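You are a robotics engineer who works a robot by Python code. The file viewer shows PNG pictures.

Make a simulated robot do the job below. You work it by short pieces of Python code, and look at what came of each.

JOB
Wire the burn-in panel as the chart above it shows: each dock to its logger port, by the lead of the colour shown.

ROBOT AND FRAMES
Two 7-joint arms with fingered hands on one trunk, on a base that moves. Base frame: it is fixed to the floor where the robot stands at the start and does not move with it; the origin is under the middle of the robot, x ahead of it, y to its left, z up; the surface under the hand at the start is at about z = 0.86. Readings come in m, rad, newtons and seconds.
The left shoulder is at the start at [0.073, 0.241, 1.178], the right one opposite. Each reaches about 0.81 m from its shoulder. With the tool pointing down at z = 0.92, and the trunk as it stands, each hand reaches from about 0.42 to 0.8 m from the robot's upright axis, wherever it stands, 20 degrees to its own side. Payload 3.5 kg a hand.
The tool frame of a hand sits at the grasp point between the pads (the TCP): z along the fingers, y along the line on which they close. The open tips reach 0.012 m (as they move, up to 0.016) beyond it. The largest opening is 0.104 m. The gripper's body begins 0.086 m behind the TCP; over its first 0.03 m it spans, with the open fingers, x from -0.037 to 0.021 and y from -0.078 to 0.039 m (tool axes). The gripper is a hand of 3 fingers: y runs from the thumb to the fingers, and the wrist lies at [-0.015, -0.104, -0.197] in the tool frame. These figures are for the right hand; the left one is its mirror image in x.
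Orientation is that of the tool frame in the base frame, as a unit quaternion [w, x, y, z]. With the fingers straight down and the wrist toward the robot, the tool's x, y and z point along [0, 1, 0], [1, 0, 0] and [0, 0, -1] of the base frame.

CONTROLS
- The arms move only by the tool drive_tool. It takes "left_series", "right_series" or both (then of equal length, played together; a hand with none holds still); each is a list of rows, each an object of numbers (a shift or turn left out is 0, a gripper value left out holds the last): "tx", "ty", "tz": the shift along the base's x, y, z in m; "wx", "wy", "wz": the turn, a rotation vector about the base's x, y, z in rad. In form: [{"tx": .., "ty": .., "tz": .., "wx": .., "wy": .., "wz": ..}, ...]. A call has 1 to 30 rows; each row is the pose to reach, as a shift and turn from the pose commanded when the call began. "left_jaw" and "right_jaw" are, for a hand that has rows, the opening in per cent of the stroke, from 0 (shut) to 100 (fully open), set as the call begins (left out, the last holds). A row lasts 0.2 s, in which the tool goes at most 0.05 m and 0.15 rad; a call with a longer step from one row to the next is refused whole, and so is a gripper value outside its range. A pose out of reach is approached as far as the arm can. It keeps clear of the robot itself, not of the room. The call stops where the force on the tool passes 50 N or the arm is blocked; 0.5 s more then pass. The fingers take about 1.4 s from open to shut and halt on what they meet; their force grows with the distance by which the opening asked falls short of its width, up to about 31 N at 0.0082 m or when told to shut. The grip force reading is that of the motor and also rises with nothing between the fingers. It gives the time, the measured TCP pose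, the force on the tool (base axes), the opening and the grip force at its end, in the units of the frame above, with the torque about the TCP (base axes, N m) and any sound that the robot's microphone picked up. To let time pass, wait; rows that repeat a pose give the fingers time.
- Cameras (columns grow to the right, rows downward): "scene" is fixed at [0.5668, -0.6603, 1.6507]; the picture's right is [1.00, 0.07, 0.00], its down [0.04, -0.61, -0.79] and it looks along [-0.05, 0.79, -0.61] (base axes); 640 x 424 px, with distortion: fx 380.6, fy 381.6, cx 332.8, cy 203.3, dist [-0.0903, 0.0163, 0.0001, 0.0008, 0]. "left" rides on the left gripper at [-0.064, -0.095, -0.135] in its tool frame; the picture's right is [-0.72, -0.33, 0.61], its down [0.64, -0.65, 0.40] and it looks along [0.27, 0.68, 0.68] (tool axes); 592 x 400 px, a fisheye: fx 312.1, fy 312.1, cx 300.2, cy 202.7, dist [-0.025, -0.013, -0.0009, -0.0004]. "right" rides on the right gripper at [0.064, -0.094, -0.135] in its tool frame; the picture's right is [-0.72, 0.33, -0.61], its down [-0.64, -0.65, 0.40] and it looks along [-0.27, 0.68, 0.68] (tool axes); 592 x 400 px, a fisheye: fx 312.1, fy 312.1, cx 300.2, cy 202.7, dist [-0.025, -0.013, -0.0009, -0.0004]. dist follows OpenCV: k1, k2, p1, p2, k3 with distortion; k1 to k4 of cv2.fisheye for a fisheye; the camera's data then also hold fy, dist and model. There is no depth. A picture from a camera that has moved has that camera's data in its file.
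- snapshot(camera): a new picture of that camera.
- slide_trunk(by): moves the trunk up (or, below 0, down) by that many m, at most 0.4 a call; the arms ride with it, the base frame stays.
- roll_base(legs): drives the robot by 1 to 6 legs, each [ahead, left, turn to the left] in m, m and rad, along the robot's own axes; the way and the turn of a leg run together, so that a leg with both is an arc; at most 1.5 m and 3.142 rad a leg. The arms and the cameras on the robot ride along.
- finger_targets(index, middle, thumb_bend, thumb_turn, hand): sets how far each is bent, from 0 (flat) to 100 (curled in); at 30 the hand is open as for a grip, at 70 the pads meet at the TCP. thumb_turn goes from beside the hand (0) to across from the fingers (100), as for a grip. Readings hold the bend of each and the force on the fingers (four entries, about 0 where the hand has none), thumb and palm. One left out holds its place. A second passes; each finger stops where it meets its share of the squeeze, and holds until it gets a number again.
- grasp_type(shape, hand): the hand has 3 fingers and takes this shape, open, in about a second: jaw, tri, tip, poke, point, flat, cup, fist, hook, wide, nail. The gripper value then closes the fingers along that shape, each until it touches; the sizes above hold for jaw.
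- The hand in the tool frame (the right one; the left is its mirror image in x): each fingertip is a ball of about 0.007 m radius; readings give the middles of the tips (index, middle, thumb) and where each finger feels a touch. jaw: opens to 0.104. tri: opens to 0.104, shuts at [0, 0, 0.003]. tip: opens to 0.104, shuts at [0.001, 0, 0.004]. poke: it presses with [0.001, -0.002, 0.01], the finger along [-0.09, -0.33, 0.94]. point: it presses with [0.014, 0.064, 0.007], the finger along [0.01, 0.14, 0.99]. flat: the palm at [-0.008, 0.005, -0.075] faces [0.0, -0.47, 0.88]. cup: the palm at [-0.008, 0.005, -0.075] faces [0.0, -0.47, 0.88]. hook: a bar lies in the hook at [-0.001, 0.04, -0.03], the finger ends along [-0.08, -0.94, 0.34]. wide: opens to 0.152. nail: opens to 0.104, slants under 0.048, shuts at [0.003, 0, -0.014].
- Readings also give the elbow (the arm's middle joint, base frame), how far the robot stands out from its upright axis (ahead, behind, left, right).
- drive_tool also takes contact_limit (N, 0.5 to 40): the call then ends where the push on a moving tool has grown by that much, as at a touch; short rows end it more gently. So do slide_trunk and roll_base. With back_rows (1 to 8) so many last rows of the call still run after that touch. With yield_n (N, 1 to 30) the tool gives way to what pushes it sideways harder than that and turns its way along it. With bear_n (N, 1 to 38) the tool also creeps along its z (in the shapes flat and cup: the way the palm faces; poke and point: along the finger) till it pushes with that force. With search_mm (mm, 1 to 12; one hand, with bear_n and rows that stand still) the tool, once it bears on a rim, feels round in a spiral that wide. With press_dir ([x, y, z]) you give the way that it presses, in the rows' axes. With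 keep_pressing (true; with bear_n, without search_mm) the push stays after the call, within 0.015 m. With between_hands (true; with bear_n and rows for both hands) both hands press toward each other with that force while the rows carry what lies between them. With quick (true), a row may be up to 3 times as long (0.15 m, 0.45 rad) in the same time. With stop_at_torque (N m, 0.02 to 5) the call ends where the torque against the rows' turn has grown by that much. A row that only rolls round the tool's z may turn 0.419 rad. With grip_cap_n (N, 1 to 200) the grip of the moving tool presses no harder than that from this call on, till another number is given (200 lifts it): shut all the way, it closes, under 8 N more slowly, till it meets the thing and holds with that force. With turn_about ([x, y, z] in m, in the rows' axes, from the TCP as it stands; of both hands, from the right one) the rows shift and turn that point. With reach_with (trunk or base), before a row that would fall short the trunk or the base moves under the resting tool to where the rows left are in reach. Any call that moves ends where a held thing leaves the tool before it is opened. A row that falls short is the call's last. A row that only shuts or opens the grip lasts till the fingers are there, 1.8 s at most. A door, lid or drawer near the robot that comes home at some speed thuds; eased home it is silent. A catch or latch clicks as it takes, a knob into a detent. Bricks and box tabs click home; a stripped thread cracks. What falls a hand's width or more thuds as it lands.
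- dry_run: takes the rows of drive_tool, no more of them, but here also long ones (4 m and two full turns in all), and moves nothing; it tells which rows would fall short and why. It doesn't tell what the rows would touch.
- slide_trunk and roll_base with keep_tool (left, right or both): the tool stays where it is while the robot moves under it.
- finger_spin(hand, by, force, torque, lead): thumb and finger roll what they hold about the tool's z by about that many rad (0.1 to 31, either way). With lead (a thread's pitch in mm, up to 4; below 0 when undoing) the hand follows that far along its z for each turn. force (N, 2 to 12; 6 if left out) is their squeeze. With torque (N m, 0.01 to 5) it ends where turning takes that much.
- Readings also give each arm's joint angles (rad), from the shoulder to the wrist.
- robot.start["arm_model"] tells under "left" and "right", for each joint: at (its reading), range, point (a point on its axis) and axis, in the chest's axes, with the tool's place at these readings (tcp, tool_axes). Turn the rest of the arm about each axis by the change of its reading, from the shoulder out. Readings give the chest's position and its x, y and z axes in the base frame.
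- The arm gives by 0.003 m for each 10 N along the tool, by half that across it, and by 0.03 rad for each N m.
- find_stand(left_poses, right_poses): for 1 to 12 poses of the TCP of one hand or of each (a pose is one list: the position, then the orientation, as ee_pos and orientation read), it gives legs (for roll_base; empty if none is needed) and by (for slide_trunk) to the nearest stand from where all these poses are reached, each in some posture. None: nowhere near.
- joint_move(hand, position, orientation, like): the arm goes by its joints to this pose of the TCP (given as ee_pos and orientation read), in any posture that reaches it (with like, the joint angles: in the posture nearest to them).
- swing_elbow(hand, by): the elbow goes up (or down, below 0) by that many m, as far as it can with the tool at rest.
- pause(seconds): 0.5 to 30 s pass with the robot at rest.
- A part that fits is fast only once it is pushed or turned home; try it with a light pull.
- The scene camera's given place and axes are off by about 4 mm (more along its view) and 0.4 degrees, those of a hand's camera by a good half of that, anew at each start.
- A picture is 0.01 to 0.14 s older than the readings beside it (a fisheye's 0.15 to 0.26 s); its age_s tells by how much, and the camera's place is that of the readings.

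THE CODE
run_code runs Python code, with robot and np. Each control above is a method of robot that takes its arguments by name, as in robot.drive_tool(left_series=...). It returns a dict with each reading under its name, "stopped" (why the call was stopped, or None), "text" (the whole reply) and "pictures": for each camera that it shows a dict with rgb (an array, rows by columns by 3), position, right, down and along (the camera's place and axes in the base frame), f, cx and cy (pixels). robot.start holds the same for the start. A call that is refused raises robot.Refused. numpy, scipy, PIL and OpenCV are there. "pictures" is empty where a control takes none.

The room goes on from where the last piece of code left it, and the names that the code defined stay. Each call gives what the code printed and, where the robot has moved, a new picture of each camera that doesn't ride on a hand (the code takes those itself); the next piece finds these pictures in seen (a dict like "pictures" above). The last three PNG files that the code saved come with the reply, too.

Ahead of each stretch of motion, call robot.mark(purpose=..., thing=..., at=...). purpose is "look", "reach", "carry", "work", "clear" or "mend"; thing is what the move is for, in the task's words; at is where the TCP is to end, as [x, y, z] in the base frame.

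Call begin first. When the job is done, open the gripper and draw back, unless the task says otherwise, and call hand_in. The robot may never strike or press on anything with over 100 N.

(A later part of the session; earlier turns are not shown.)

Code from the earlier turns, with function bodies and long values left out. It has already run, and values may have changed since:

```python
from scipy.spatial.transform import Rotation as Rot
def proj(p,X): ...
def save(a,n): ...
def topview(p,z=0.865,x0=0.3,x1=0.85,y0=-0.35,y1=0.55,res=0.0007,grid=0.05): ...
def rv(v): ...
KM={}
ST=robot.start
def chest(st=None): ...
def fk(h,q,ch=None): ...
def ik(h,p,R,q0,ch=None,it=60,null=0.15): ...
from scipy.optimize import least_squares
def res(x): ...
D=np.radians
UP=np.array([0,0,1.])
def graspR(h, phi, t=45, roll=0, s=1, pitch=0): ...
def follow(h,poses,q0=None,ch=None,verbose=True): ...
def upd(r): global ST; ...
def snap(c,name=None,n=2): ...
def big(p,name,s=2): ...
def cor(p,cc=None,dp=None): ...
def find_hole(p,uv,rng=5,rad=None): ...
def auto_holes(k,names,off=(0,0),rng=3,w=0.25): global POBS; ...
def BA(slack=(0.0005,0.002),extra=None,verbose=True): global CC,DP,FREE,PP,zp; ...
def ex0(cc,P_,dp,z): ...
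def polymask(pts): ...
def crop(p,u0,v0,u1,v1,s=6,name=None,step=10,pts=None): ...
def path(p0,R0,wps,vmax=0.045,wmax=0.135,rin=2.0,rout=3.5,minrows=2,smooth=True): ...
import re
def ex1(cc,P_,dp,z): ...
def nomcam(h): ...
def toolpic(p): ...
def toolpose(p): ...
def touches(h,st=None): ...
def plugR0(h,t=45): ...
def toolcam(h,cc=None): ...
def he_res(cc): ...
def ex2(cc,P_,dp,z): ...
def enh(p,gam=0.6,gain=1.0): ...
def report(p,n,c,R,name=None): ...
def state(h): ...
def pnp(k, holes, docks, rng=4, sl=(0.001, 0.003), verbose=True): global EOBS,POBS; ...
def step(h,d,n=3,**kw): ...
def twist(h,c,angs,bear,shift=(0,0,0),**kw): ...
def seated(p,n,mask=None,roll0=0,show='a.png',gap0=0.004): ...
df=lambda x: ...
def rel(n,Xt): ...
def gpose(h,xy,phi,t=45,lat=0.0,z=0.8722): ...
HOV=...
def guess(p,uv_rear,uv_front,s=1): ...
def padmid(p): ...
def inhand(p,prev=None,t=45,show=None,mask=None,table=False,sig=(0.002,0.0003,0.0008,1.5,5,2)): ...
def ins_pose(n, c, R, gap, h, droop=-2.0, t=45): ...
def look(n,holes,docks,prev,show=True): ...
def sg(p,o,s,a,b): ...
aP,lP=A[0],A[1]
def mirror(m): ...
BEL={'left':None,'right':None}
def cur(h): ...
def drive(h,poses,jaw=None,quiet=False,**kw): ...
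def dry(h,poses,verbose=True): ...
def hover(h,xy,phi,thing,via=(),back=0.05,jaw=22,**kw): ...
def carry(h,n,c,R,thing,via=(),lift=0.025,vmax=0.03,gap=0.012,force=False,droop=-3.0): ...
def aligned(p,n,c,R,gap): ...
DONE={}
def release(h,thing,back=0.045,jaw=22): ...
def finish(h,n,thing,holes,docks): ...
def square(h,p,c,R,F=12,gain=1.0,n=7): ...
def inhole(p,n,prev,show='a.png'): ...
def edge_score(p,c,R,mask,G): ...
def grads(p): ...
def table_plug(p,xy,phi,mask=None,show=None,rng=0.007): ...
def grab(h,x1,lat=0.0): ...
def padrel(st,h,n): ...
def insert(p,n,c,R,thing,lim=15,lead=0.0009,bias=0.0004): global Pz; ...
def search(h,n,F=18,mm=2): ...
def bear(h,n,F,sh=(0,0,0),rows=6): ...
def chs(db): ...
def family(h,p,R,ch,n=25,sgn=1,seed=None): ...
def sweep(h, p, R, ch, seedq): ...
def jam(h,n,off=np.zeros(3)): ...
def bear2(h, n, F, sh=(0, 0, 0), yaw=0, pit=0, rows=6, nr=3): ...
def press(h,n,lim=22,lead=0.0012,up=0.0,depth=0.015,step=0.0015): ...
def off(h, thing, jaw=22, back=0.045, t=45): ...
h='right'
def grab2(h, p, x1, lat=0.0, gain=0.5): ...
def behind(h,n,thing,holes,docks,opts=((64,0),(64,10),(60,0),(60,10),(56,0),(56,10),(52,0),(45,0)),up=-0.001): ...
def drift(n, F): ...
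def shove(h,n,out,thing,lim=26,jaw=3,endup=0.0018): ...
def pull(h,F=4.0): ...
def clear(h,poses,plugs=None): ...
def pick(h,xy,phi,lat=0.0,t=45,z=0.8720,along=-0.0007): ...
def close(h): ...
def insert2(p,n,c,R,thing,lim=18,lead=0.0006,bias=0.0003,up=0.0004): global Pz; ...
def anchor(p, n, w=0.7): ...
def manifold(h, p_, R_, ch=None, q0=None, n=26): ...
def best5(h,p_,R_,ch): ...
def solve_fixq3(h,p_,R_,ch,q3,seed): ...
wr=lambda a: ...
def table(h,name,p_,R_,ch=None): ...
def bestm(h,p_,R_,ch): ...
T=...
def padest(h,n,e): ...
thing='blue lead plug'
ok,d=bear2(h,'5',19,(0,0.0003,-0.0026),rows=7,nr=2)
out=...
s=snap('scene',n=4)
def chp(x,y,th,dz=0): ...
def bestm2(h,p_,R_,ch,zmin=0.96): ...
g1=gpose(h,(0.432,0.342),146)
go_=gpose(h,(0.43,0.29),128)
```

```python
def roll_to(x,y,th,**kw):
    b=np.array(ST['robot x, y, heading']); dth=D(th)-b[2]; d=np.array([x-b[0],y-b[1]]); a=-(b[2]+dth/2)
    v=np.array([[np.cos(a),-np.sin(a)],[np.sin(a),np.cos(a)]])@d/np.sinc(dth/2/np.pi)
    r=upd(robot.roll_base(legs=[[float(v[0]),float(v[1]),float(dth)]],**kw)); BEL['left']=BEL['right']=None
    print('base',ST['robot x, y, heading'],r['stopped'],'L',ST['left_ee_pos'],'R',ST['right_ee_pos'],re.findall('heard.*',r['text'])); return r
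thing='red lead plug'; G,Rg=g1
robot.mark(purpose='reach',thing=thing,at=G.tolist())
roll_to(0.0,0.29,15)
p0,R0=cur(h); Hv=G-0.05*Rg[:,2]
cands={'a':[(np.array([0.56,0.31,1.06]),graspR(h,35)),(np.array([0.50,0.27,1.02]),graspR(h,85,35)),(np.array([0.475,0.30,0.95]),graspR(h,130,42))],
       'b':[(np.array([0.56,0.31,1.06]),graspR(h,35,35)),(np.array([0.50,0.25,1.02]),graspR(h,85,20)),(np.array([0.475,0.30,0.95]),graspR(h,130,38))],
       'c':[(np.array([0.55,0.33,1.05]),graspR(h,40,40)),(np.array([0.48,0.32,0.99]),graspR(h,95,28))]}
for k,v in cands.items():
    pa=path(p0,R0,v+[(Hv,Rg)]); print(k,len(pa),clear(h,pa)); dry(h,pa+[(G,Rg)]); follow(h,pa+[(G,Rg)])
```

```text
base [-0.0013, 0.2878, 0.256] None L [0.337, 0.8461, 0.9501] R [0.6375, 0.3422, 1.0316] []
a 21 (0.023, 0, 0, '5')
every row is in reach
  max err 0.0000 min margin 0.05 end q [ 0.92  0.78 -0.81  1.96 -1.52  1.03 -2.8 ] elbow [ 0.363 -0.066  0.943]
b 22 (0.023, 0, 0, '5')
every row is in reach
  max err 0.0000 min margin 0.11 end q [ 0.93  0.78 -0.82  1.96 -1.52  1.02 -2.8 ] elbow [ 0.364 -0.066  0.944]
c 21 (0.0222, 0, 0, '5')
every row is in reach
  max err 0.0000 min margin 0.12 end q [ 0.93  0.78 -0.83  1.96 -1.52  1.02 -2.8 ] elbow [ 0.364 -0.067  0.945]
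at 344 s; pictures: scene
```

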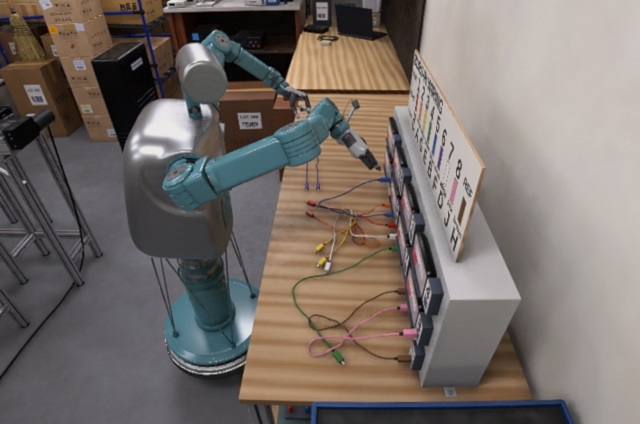

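```python
xy=(0.432,0.342); phi=146
p=hover(h,xy,phi,thing,via=cands['c'])
if p:
    print('elbow',ST['right_elbow']); big(p,'b.png'); x1,b=table_plug(p,xy,phi,show='a.png')
    save(topview(cor(p),0.863,0.34,0.56,0.24,0.50,0.00025),'c.png')
```

```text
rows 21
every row is in reach
t=348.3 stop=None p=[0.4642 0.3222 0.9065] F=[-0.2, 0.4, -0.1] T=[0.03, -0.03, 0.01] w=0.0221 g=0.0 ff=[0.1, 0.1, 0.0, 0.0, 0.0, 0.1]
   tips [[0.0001, 0.0184, 0.004], [-0.0089, -0.0048, -0.0473], [-0.0006, -0.0199, 0.0028]] q [1.552, 0.963, -1.503, 1.881, -1.035, 0.73, -3.009]
    right joints allow a turn about the tool's z of: [3.316, 0.0]
elbow [0.3986, -0.094, 1.0617]
plug centre [0.4298 0.3435] phi,roll,pitch [151.1  -0.    0.1] score 0.79 rms 0.59 n 33
at 348 s; pictures: scene, b.png, a.png, c.png
```

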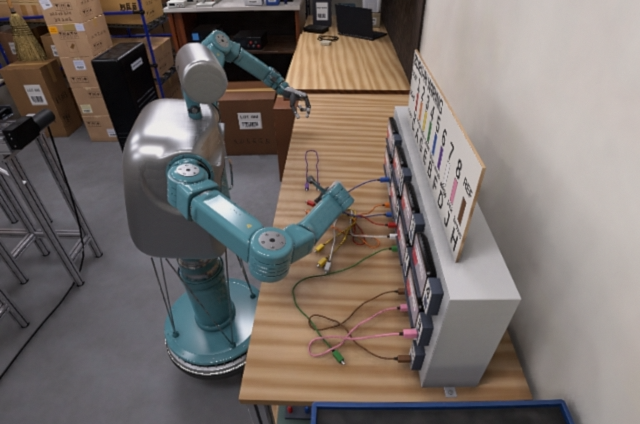

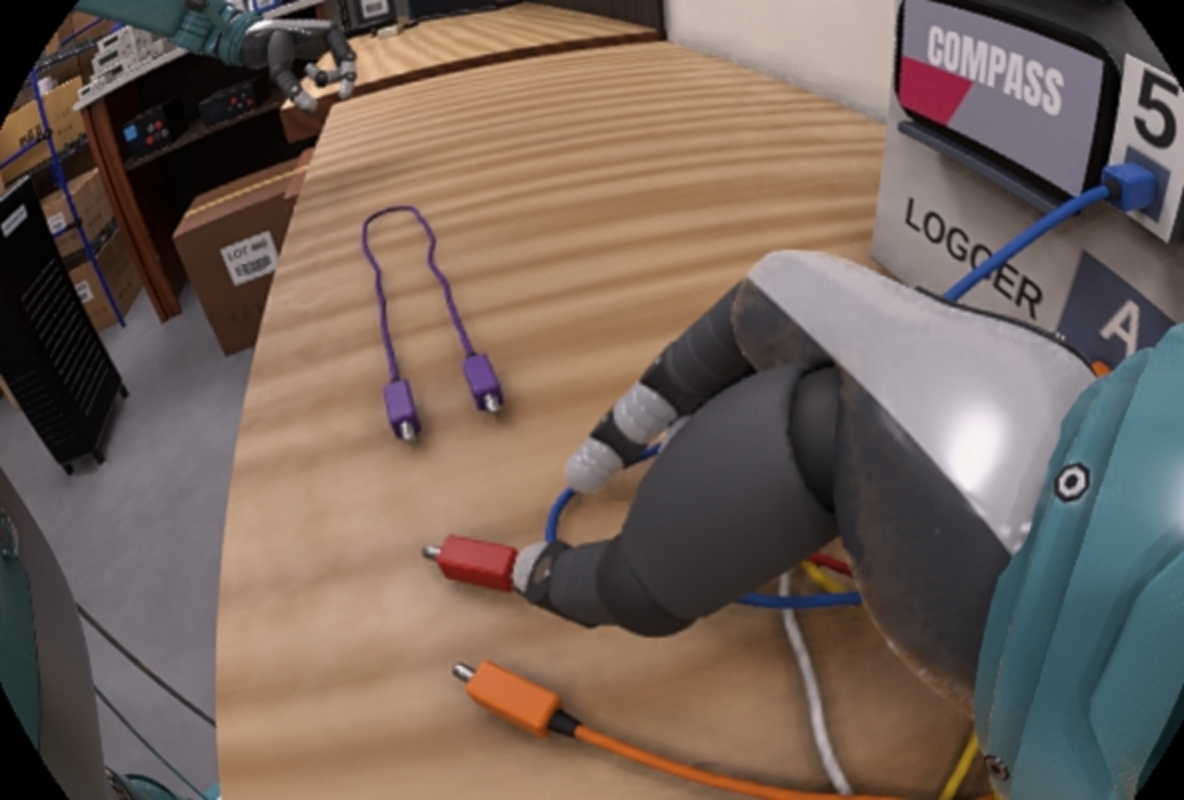

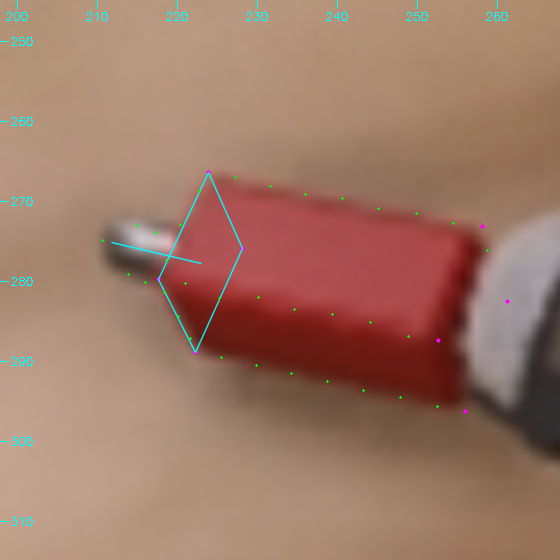

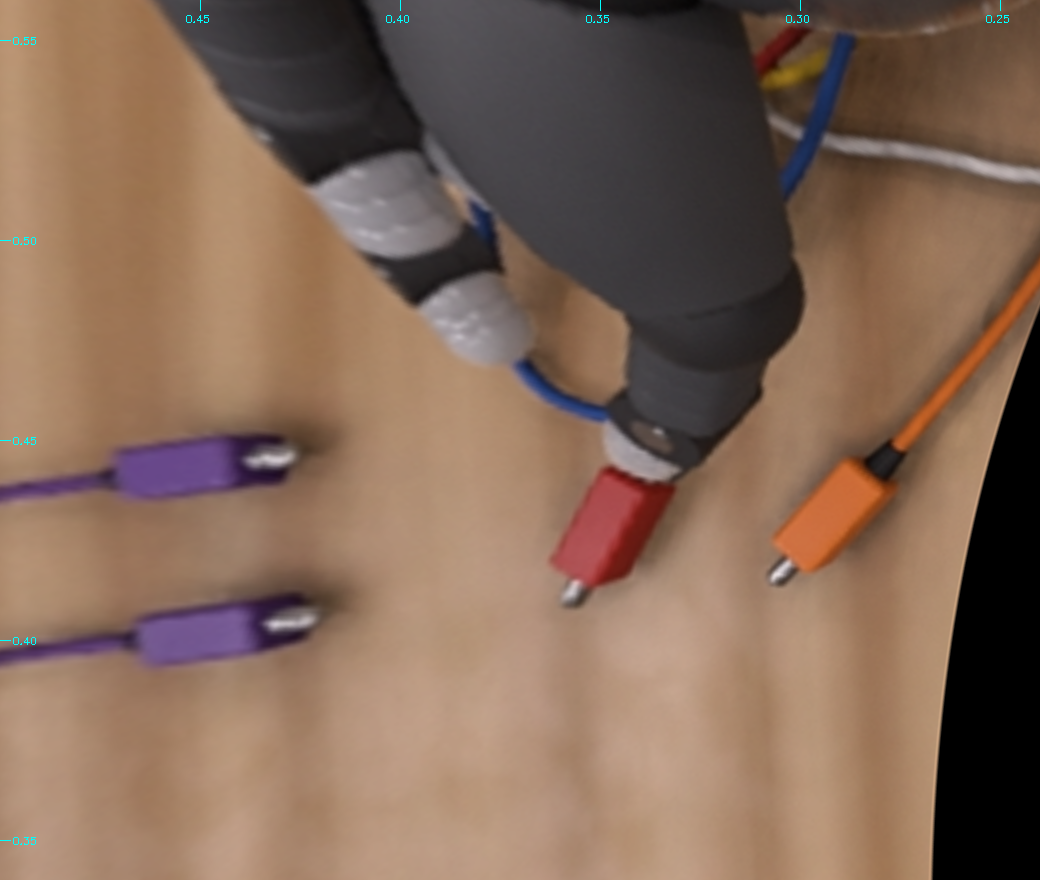

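```python
import inspect
print(p['name'], x1, DONE.keys(), HOV)
big(p,'a.png')
```

```text
R146 [ 0.4298  0.3435  2.6369 -0.0008  0.0009] dict_keys(['H', 'REF', 'E', 'J', '8', 'A', 'D', 'B', 'C', '5']) {'left': array([[False, False, False, ..., False, False, False],
       [False, False, False, ..., False, False, False],
       [False, False, False, ..., False, False, False],
       ...,
       [ True,  True,  True, ..., False, False, False],
       [ True,  True,  True, ..., False, False, False],
       [ True,  True,  True, ..., False, False, False]], shape=(400, 592)), 'right': array([[False, False, False, ..., False, False, False],
       [False, False, False, ..., False, False, False],
       [False, False, False, ..., False, False, False],
       ...,
       [False, False, False, ...,  True,  True,  True],
       [False, False, False, ..., False, False, False],
       [False, False, False, ..., False, False, False]], shape=(400, 592))}
at 348 s; pictures: a.png
```

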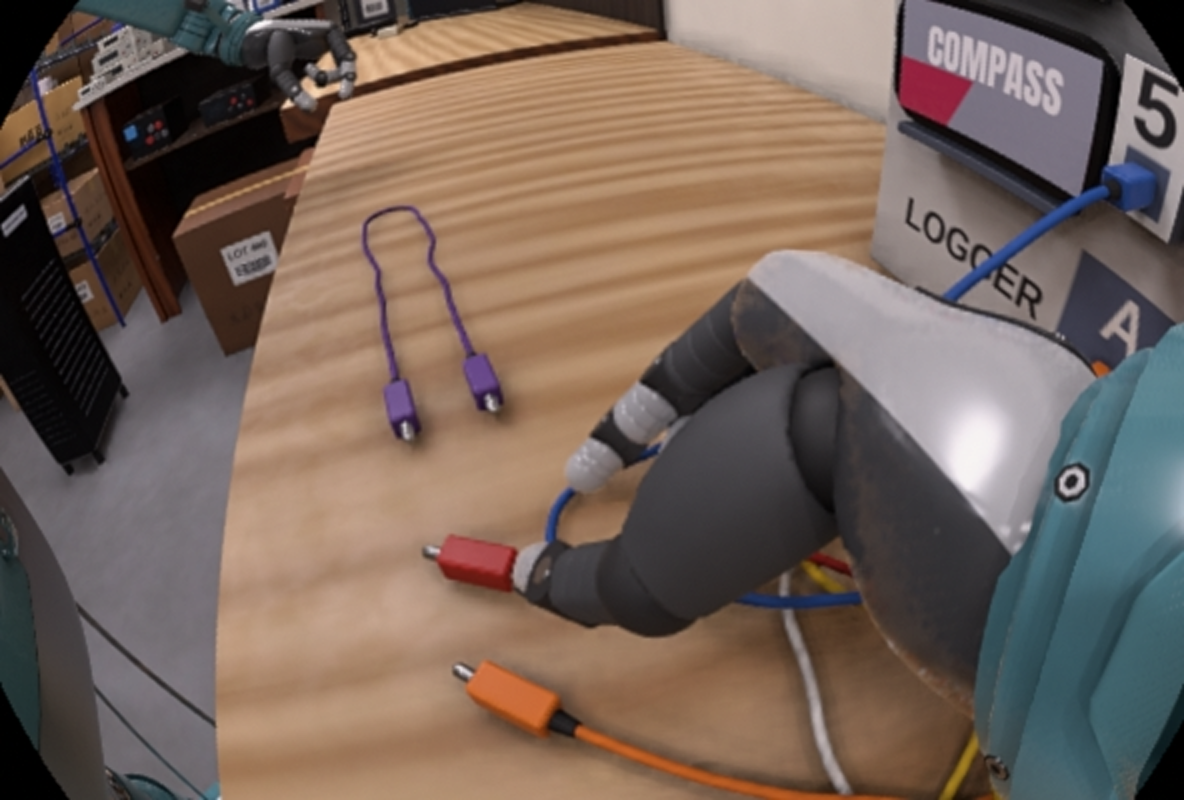

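```python
s=snap('scene'); big(s,'a.png')
save(topview(cor(s),x0=0.33,x1=0.75,y0=-0.32,y1=0.55),'b.png')
x1,_=table_plug(p,x1[:2],151,show='c.png')
print(np.round(ST['right_joint angles'],2))
for ph in (147,149,151):
    G,Rg=gpose(h,x1[:2],ph); p0,R0=cur(h)
    pa=path(p0,R0,[(G+[0,0,0.016]-0.008*Rg[:,2]*[1,1,0],Rg),(G,Rg)],vmax=0.005,wmax=0.04,rin=0,rout=0)
    print(ph); dry(h,pa); follow(h,pa)
```

```text
plug centre [0.4298 0.3435] phi,roll,pitch [151.1  -0.    0.1] score 0.80 rms 0.59 n 33
[ 1.55  0.96 -1.5   1.88 -1.03  0.73 -3.01]
147
every row is in reach
  max err 0.0001 min margin 0.11 end q [ 0.94  0.77 -0.84  1.95 -1.51  1.02 -2.81] elbow [ 0.366 -0.065  0.946]
149
every row is in reach
  max err 0.0001 min margin 0.11 end q [ 0.93  0.74 -0.8   1.92 -1.5   1.08 -2.85] elbow [ 0.366 -0.058  0.94 ]
151
every row is in reach
  max err 0.0001 min margin 0.10 end q [ 0.92  0.71 -0.77  1.89 -1.49  1.13 -2.89] elbow [ 0.367 -0.05   0.935]
at 348 s; pictures: scene, a.png, b.png, c.png
```

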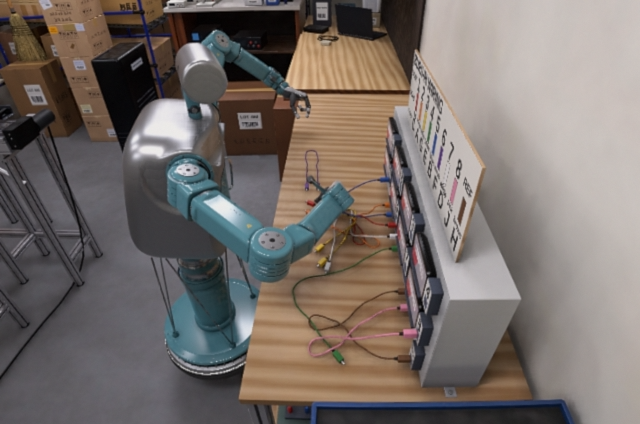

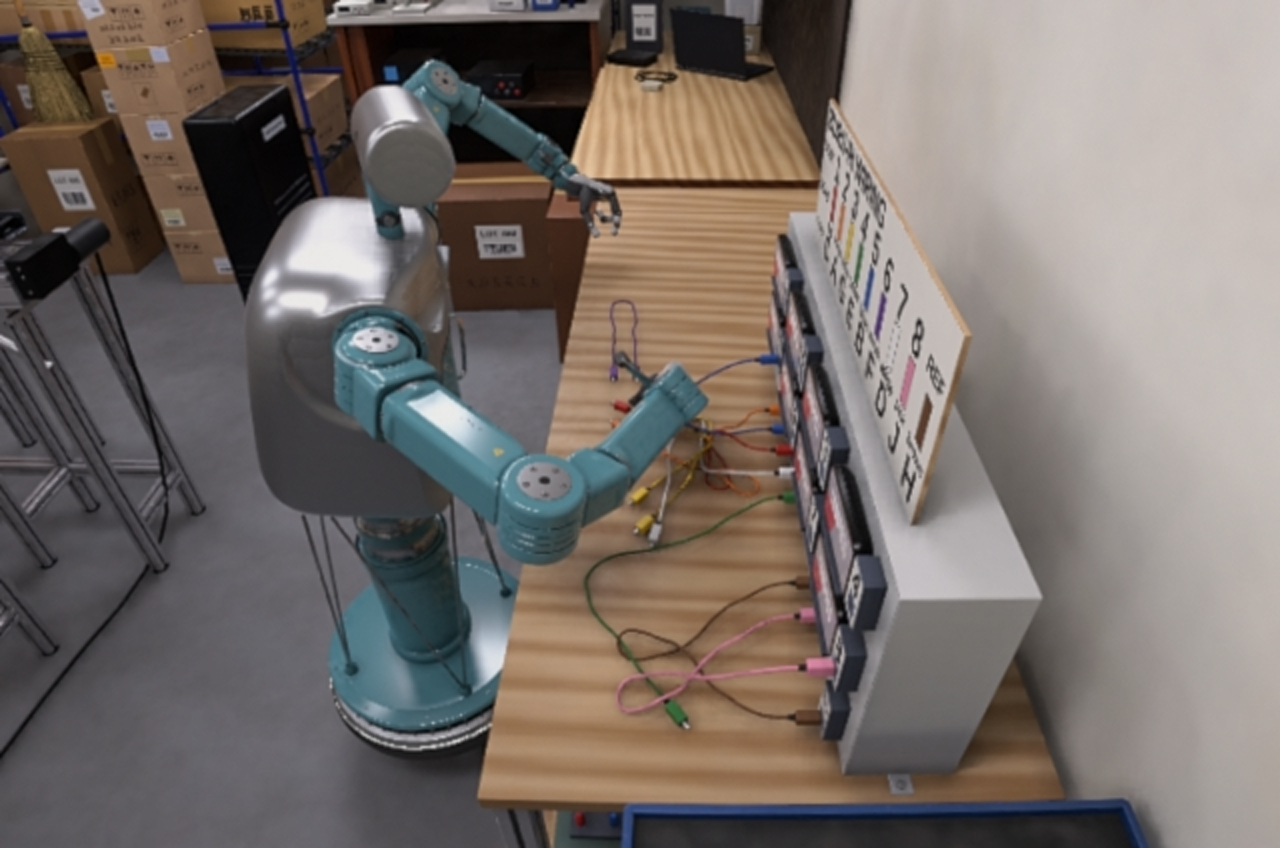

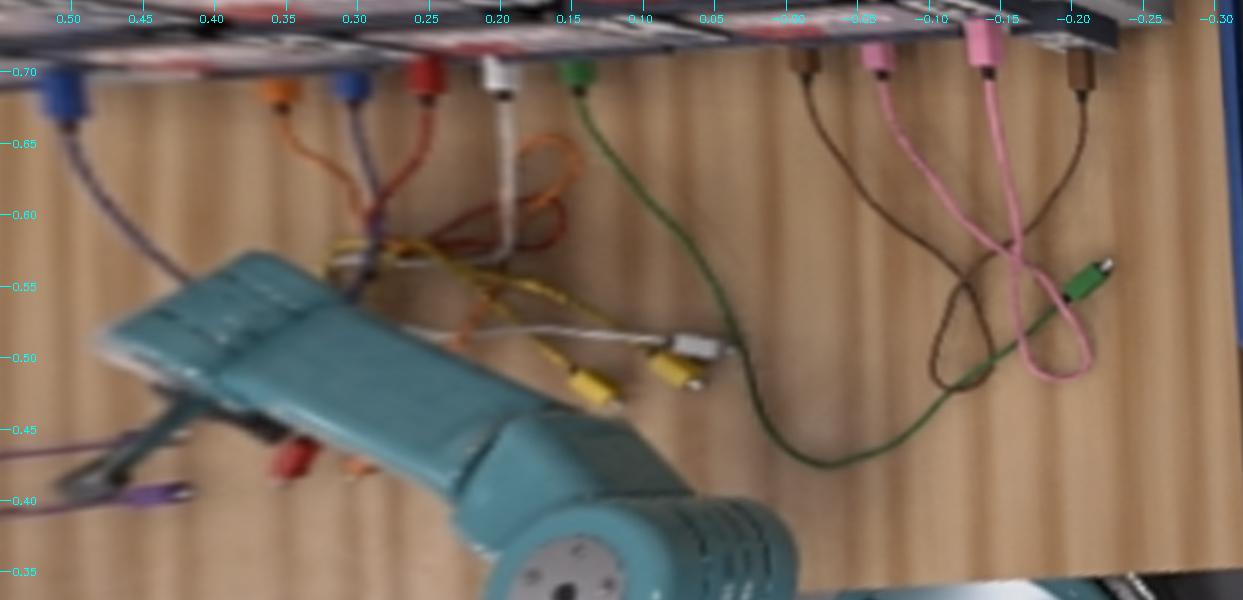

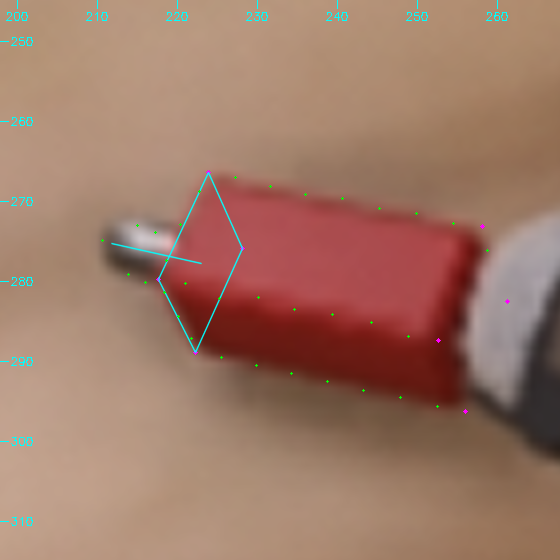

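```python
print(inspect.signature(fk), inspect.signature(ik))
q0=np.array(ST['right_joint angles'])
for ph in (146,149,151):
    G,Rg=gpose(h,x1[:2],ph)
    for q7 in (-3.01,-2.95):
        def res(q6):
            o=fk(h,np.r_[q6,q7]); return np.r_[(o[0]-G)*10,Rot.from_matrix(o[1]@Rg.T).as_rotvec()]
        s_=least_squares(res,q0[:6]); q=np.r_[s_.x,q7]; print(ph,q7,np.round(q,2),round(s_.cost,6),fk(h,q)[2][3].round(3), fk(h,q)[2][5].round(3))
print([ (j['range']) for j in robot.start['arm_model']['right']['joints']] if 'joints' in robot.start['arm_model']['right'] else robot.start['arm_model']['right'].keys())
```

```text
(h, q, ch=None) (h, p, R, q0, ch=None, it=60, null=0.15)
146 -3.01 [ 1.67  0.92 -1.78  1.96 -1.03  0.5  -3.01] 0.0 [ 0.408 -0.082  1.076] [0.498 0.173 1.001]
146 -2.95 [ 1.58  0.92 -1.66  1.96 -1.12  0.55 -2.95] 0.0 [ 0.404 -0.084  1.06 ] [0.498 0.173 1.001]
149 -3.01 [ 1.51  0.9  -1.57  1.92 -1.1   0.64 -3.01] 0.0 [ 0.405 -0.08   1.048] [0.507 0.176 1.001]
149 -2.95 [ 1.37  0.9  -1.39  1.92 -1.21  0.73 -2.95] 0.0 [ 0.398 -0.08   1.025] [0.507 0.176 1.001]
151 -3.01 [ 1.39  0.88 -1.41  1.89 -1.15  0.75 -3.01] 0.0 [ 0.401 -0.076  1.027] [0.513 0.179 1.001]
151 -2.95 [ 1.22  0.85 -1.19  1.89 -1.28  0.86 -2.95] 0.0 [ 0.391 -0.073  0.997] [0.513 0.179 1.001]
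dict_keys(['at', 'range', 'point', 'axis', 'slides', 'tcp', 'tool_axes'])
at 348 s; pictures: none, as the robot has not moved
```

```python
robot.mark(purpose='reach',thing=thing,at=[0.43,0.3435,0.872])
x=x1.copy(); x[2]=D(150.5)
g=grab2(h,p,x,0.0)
print(np.round(ST['right_joint angles'],2),ST['right_elbow'] if 'right_elbow' in ST else [k for k in ST if 'elbow' in k])
if g: c,R,xh=g
```

```text
offset mm [0.1 1. ]
t=351.8 stop=stopped in row 14 (right hand): the force on the tool changed by as much as was asked; the commanded pose now lies on the row's line, as far along as the tool got p=[0.4321 0.3439 0.8722] F=[0.1, -0.1, 0.3] T=[0.05, 0.02, 0.02] w=0.0224 g=0.0 ff=[0.4, 0.1, 0.1, 0.0, 0.1, 0.1]
   tips [[0.0001, 0.0184, 0.004], [-0.0089, -0.0048, -0.0473], [-0.0006, -0.0199, 0.0028]] q [1.424, 0.89, -1.45, 1.899, -1.138, 0.723, -3.009]
    right_touch: [[-0.0058, 0.0199, 0.0119], -, -] | right joints allow a turn about the tool's z of: [6.283, 0.0] | stopped in row 14 (right hand): the force on the tool changed by as much as was asked; the commanded pose now lies on the row's line, as far along as the tool got
dz 0.0002 dxy [-0.0006  0.0015]
t=353.6 stop=None p=[0.432  0.3439 0.8721] F=[-0.2, -1.7, 0.2] T=[0.0, 0.0, -0.01] w=0.0051 g=31.1 ff=[30.7, 0.0, 0.1, 0.1, 30.8, 0.1]
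   tips [[0.0004, 0.0086, 0.0036], [-0.0087, -0.003, -0.0564], [0.0001, -0.0119, 0.0015]] q [1.424, 0.89, -1.45, 1.899, -1.138, 0.723, -3.009]
    left_mean force: [-0.2, -0.03, -0.07] | right_mean force: [0.03, -0.14, -0.03] | right_touch: [[0.0009, 0.0041, 0.0045], -, [0.0008, -0.0082, 0.0032]] | right joints allow a turn about the tool's z of: [6.283, 0.0]
in hand: mm [13.42 -0.25 -2.89] deg [5.  0.1 0.2] sd [0.17 0.31 0.39] [0.7 0.7 1.4] rms 0.94 n 21 tip(a,l,up) [25.4  3.6 -4.8]
[ 1.42  0.89 -1.45  1.9  -1.14  0.72 -3.01] [0.4005, -0.0769, 1.034]
at 354 s; pictures: scene, c.png
```

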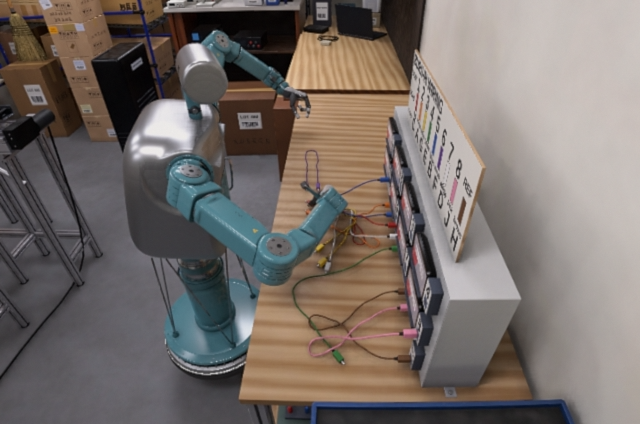

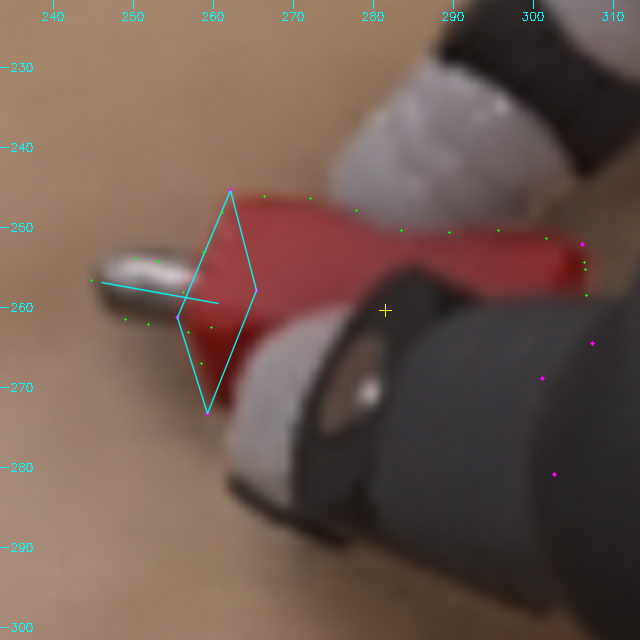

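```python
n='1'; p0,R0=cur(h)
via=[(np.array([0.437,0.342,0.915]),graspR(h,143)),(np.array([0.47,0.335,1.00]),graspR(h,85)),(np.array([0.55,0.315,1.085]),graspR(h,20))]
Pi,Ri=ins_pose(n,c,R,0.012,h,droop=-3)
pa=path(p0,R0,via+[(Pi-0.02*aP+[0,0,0.005],Ri),(Pi,Ri)],vmax=0.03); print(len(pa),Pi)
dry(h,pa+[ins_pose(n,c,R,-0.014,h,droop=-3)]); follow(h,pa); print(clear(h,pa))
```

```text
25 [0.6411 0.3124 1.1001]
right hand would fall short: row 10, 11, 12 (row 10: joint 4 at its end (1 is at the shoulder); short by 0.005 m and 0.07 rad; another posture of the arm reaches the last pose; with reach_with the robot looks for a place from which the rows are in reach)
  max err 0.0105 min margin 0.00 end q [ 2.43  0.01 -2.11  1.26 -1.6   1.87 -0.08] elbow [0.393 0.166 1.273]
(0.0204, 24, 12, 'panel')
at 354 s; pictures: scene
```

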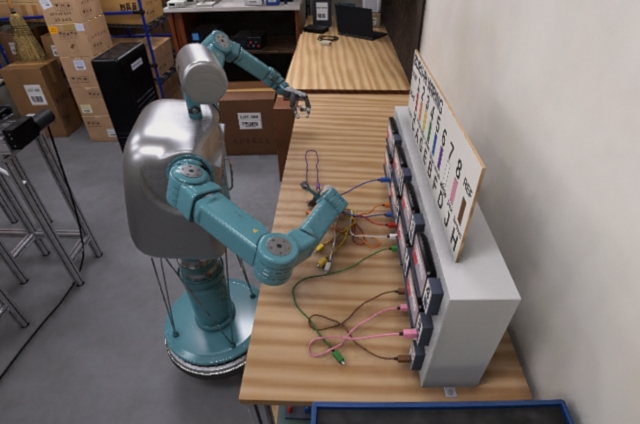

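```python
for via in ([(np.array([0.44,0.342,0.915]),graspR(h,143)),(np.array([0.50,0.345,1.00]),graspR(h,90)),(np.array([0.575,0.32,1.085]),graspR(h,25))],
            [(np.array([0.44,0.342,0.915]),graspR(h,143)),(np.array([0.49,0.36,1.00]),graspR(h,90)),(np.array([0.57,0.33,1.085]),graspR(h,30))]):
    pa=path(p0,R0,via+[(Pi-0.02*aP+[0,0,0.005],Ri),(Pi,Ri)],vmax=0.03); print(len(pa),Pi)
    dry(h,pa+[ins_pose(n,c,R,-0.014,h,droop=-3)]); follow(h,pa); print(clear(h,pa))
```

```text
25 [0.6411 0.3124 1.1001]
every row is in reach
  max err 0.0000 min margin 0.11 end q [ 2.43  0.01 -2.11  1.26 -1.6   1.87 -0.08] elbow [0.393 0.166 1.273]
(0.0204, 24, 12, 'panel')
25 [0.6411 0.3124 1.1001]
every row is in reach
  max err 0.0000 min margin 0.11 end q [ 2.43  0.01 -2.11  1.26 -1.6   1.87 -0.08] elbow [0.393 0.166 1.273]
(0.0204, 24, 12, 'panel')
at 354 s; pictures: scene
```

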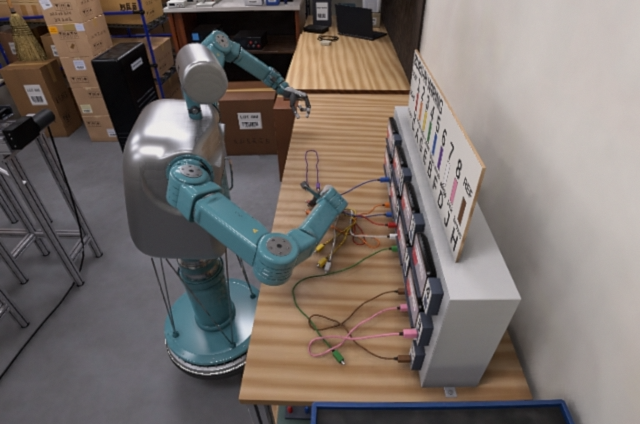

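```python
via=[(np.array([0.44,0.342,0.915]),graspR(h,143)),(np.array([0.50,0.345,1.00]),graspR(h,90)),(np.array([0.575,0.32,1.085]),graspR(h,25))]
p=carry(h,n,c,R,thing,via=via,lift=0,vmax=0.027)
big(p,'a.png')
s=snap('scene'); save(topview(cor(s),x0=0.33,x1=0.75,y0=-0.32,y1=0.55),'b.png')
```

```text
rows 25
every row is in reach
t=357.5 stop=stopped in row 18 (right hand): the held thing left the tool; the commanded pose is now the measured one p=[0.5525 0.3261 1.0681] F=[0.0, 0.4, 1.2] T=[-0.02, -0.02, 0.01] w=0.0 g=0.0 ff=[0.1, 0.0, 0.1, 0.1, 0.1, 0.0]
   tips [[0.0041, -0.0083, -0.0008], [-0.009, -0.0037, -0.0481], [-0.0043, 0.0047, -0.0024]] q [2.079, 0.499, -1.517, 2.168, -2.19, 1.95, -0.272]
    right joints allow a turn about the tool's z of: [4.014, -2.269] | stopped in row 18 (right hand): the held thing left the tool; the commanded pose is now the measured one
at 358 s; pictures: scene, a.png, b.png
```

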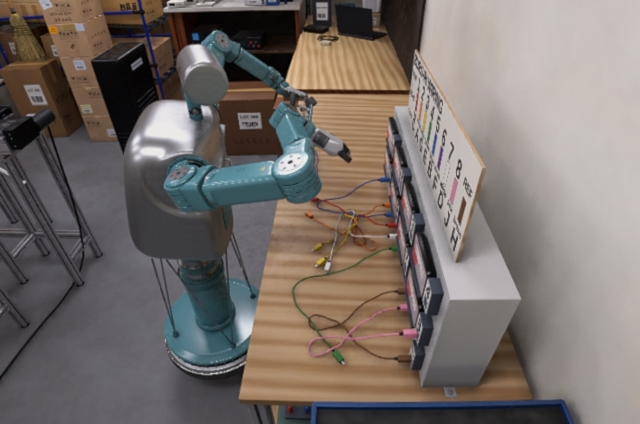

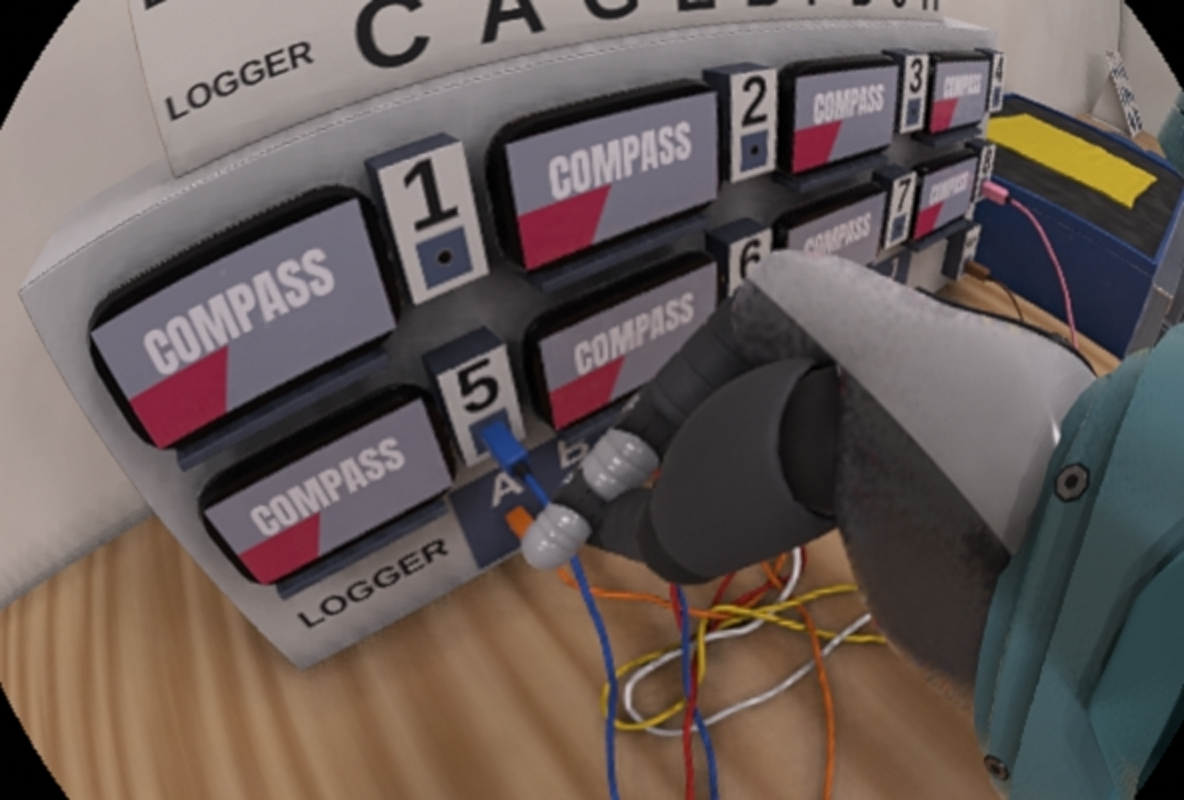

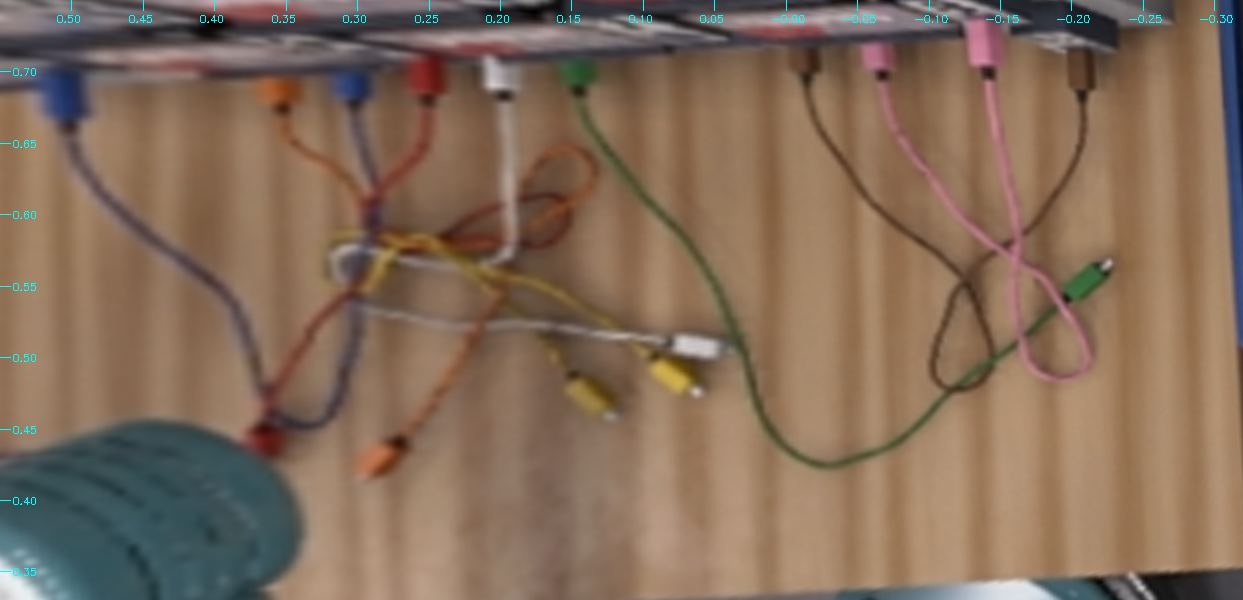

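```python
print(ST['text'] if 'text' in ST else '')
crop(p,280,260,450,400,7,'a.png')
u=proj(cor(s),np.array([0.57,0.26,0.865])); print(u)
crop(s,300,185,400,265,12,'b.png')
pl=snap('left'); big(pl,'c.png')
```

```text
t: 357.5
left_ee_pos: [0.3365, 0.8448, 0.9507]
left_orientation: [0.314, 0.53, 0.757, -0.22]
left_contact_force: [-1.4, -0.4, -0.1]
left_wrist_torque: [0.0, -0.01, 0.04]
left_width: 0.0232
left_grip_force: 0.0
left_shape: tip
left_bend: [60.0, 93.0, 61.0, 100.0]
left_finger forces: [0.0, 0.1, 0.0, 0.0, 0.0, 0.0]
left_fingertips: [[-0.0002, 0.0186, 0.0038], [0.0094, -0.0043, -0.0475], [-0.0002, -0.0199, 0.0033]]
left_joint angles: [0.049, 2.155, -0.606, 1.66, 0.518, 0.775, 2.147]
left_elbow: [0.0118, 0.8113, 1.2469]
right_ee_pos: [0.5525, 0.3261, 1.0681]
right_orientation: [-0.14, 0.862, 0.325, 0.364]
right_contact_force: [0.0, 0.4, 1.2]
right_wrist_torque: [-0.02, -0.02, 0.01]
right_width: 0.0
right_grip_force: 0.0
right_shape: tip
right_bend: [74.0, 93.0, 81.0, 100.0]
right_finger forces: [0.1, 0.0, 0.1, 0.1, 0.1, 0.0]
right_fingertips: [[0.0041, -0.0083, -0.0008], [-0.009, -0.0037, -0.0481], [-0.0043, 0.0047, -0.0024]]
right_joint angles: [2.079, 0.499, -1.517, 2.168, -2.19, 1.95, -0.272]
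right_elbow: [0.4414, 0.0318, 1.1813]
right joints allow a turn about the tool's z of: [4.014, -2.269]
trunk travel left (down, up): [-0.2, 0.554]
robot x, y, heading: [-0.0001, 0.2888, 0.261]
stands out: [0.555, 0.24, 0.641, 0.418]
chest position: [0.0759, 0.3081, 1.1066]
chest axes: [[0.9427, 0.2504, -0.2206], [-0.2565, 0.9665, 0.0008], [0.2134, 0.0559, 0.9754]]
stopped in row 18 (right hand): the held thing left the tool; the commanded pose is now the measured one
[351.39   220.9803]
at 358 s; pictures: a.png, b.png, c.png
```

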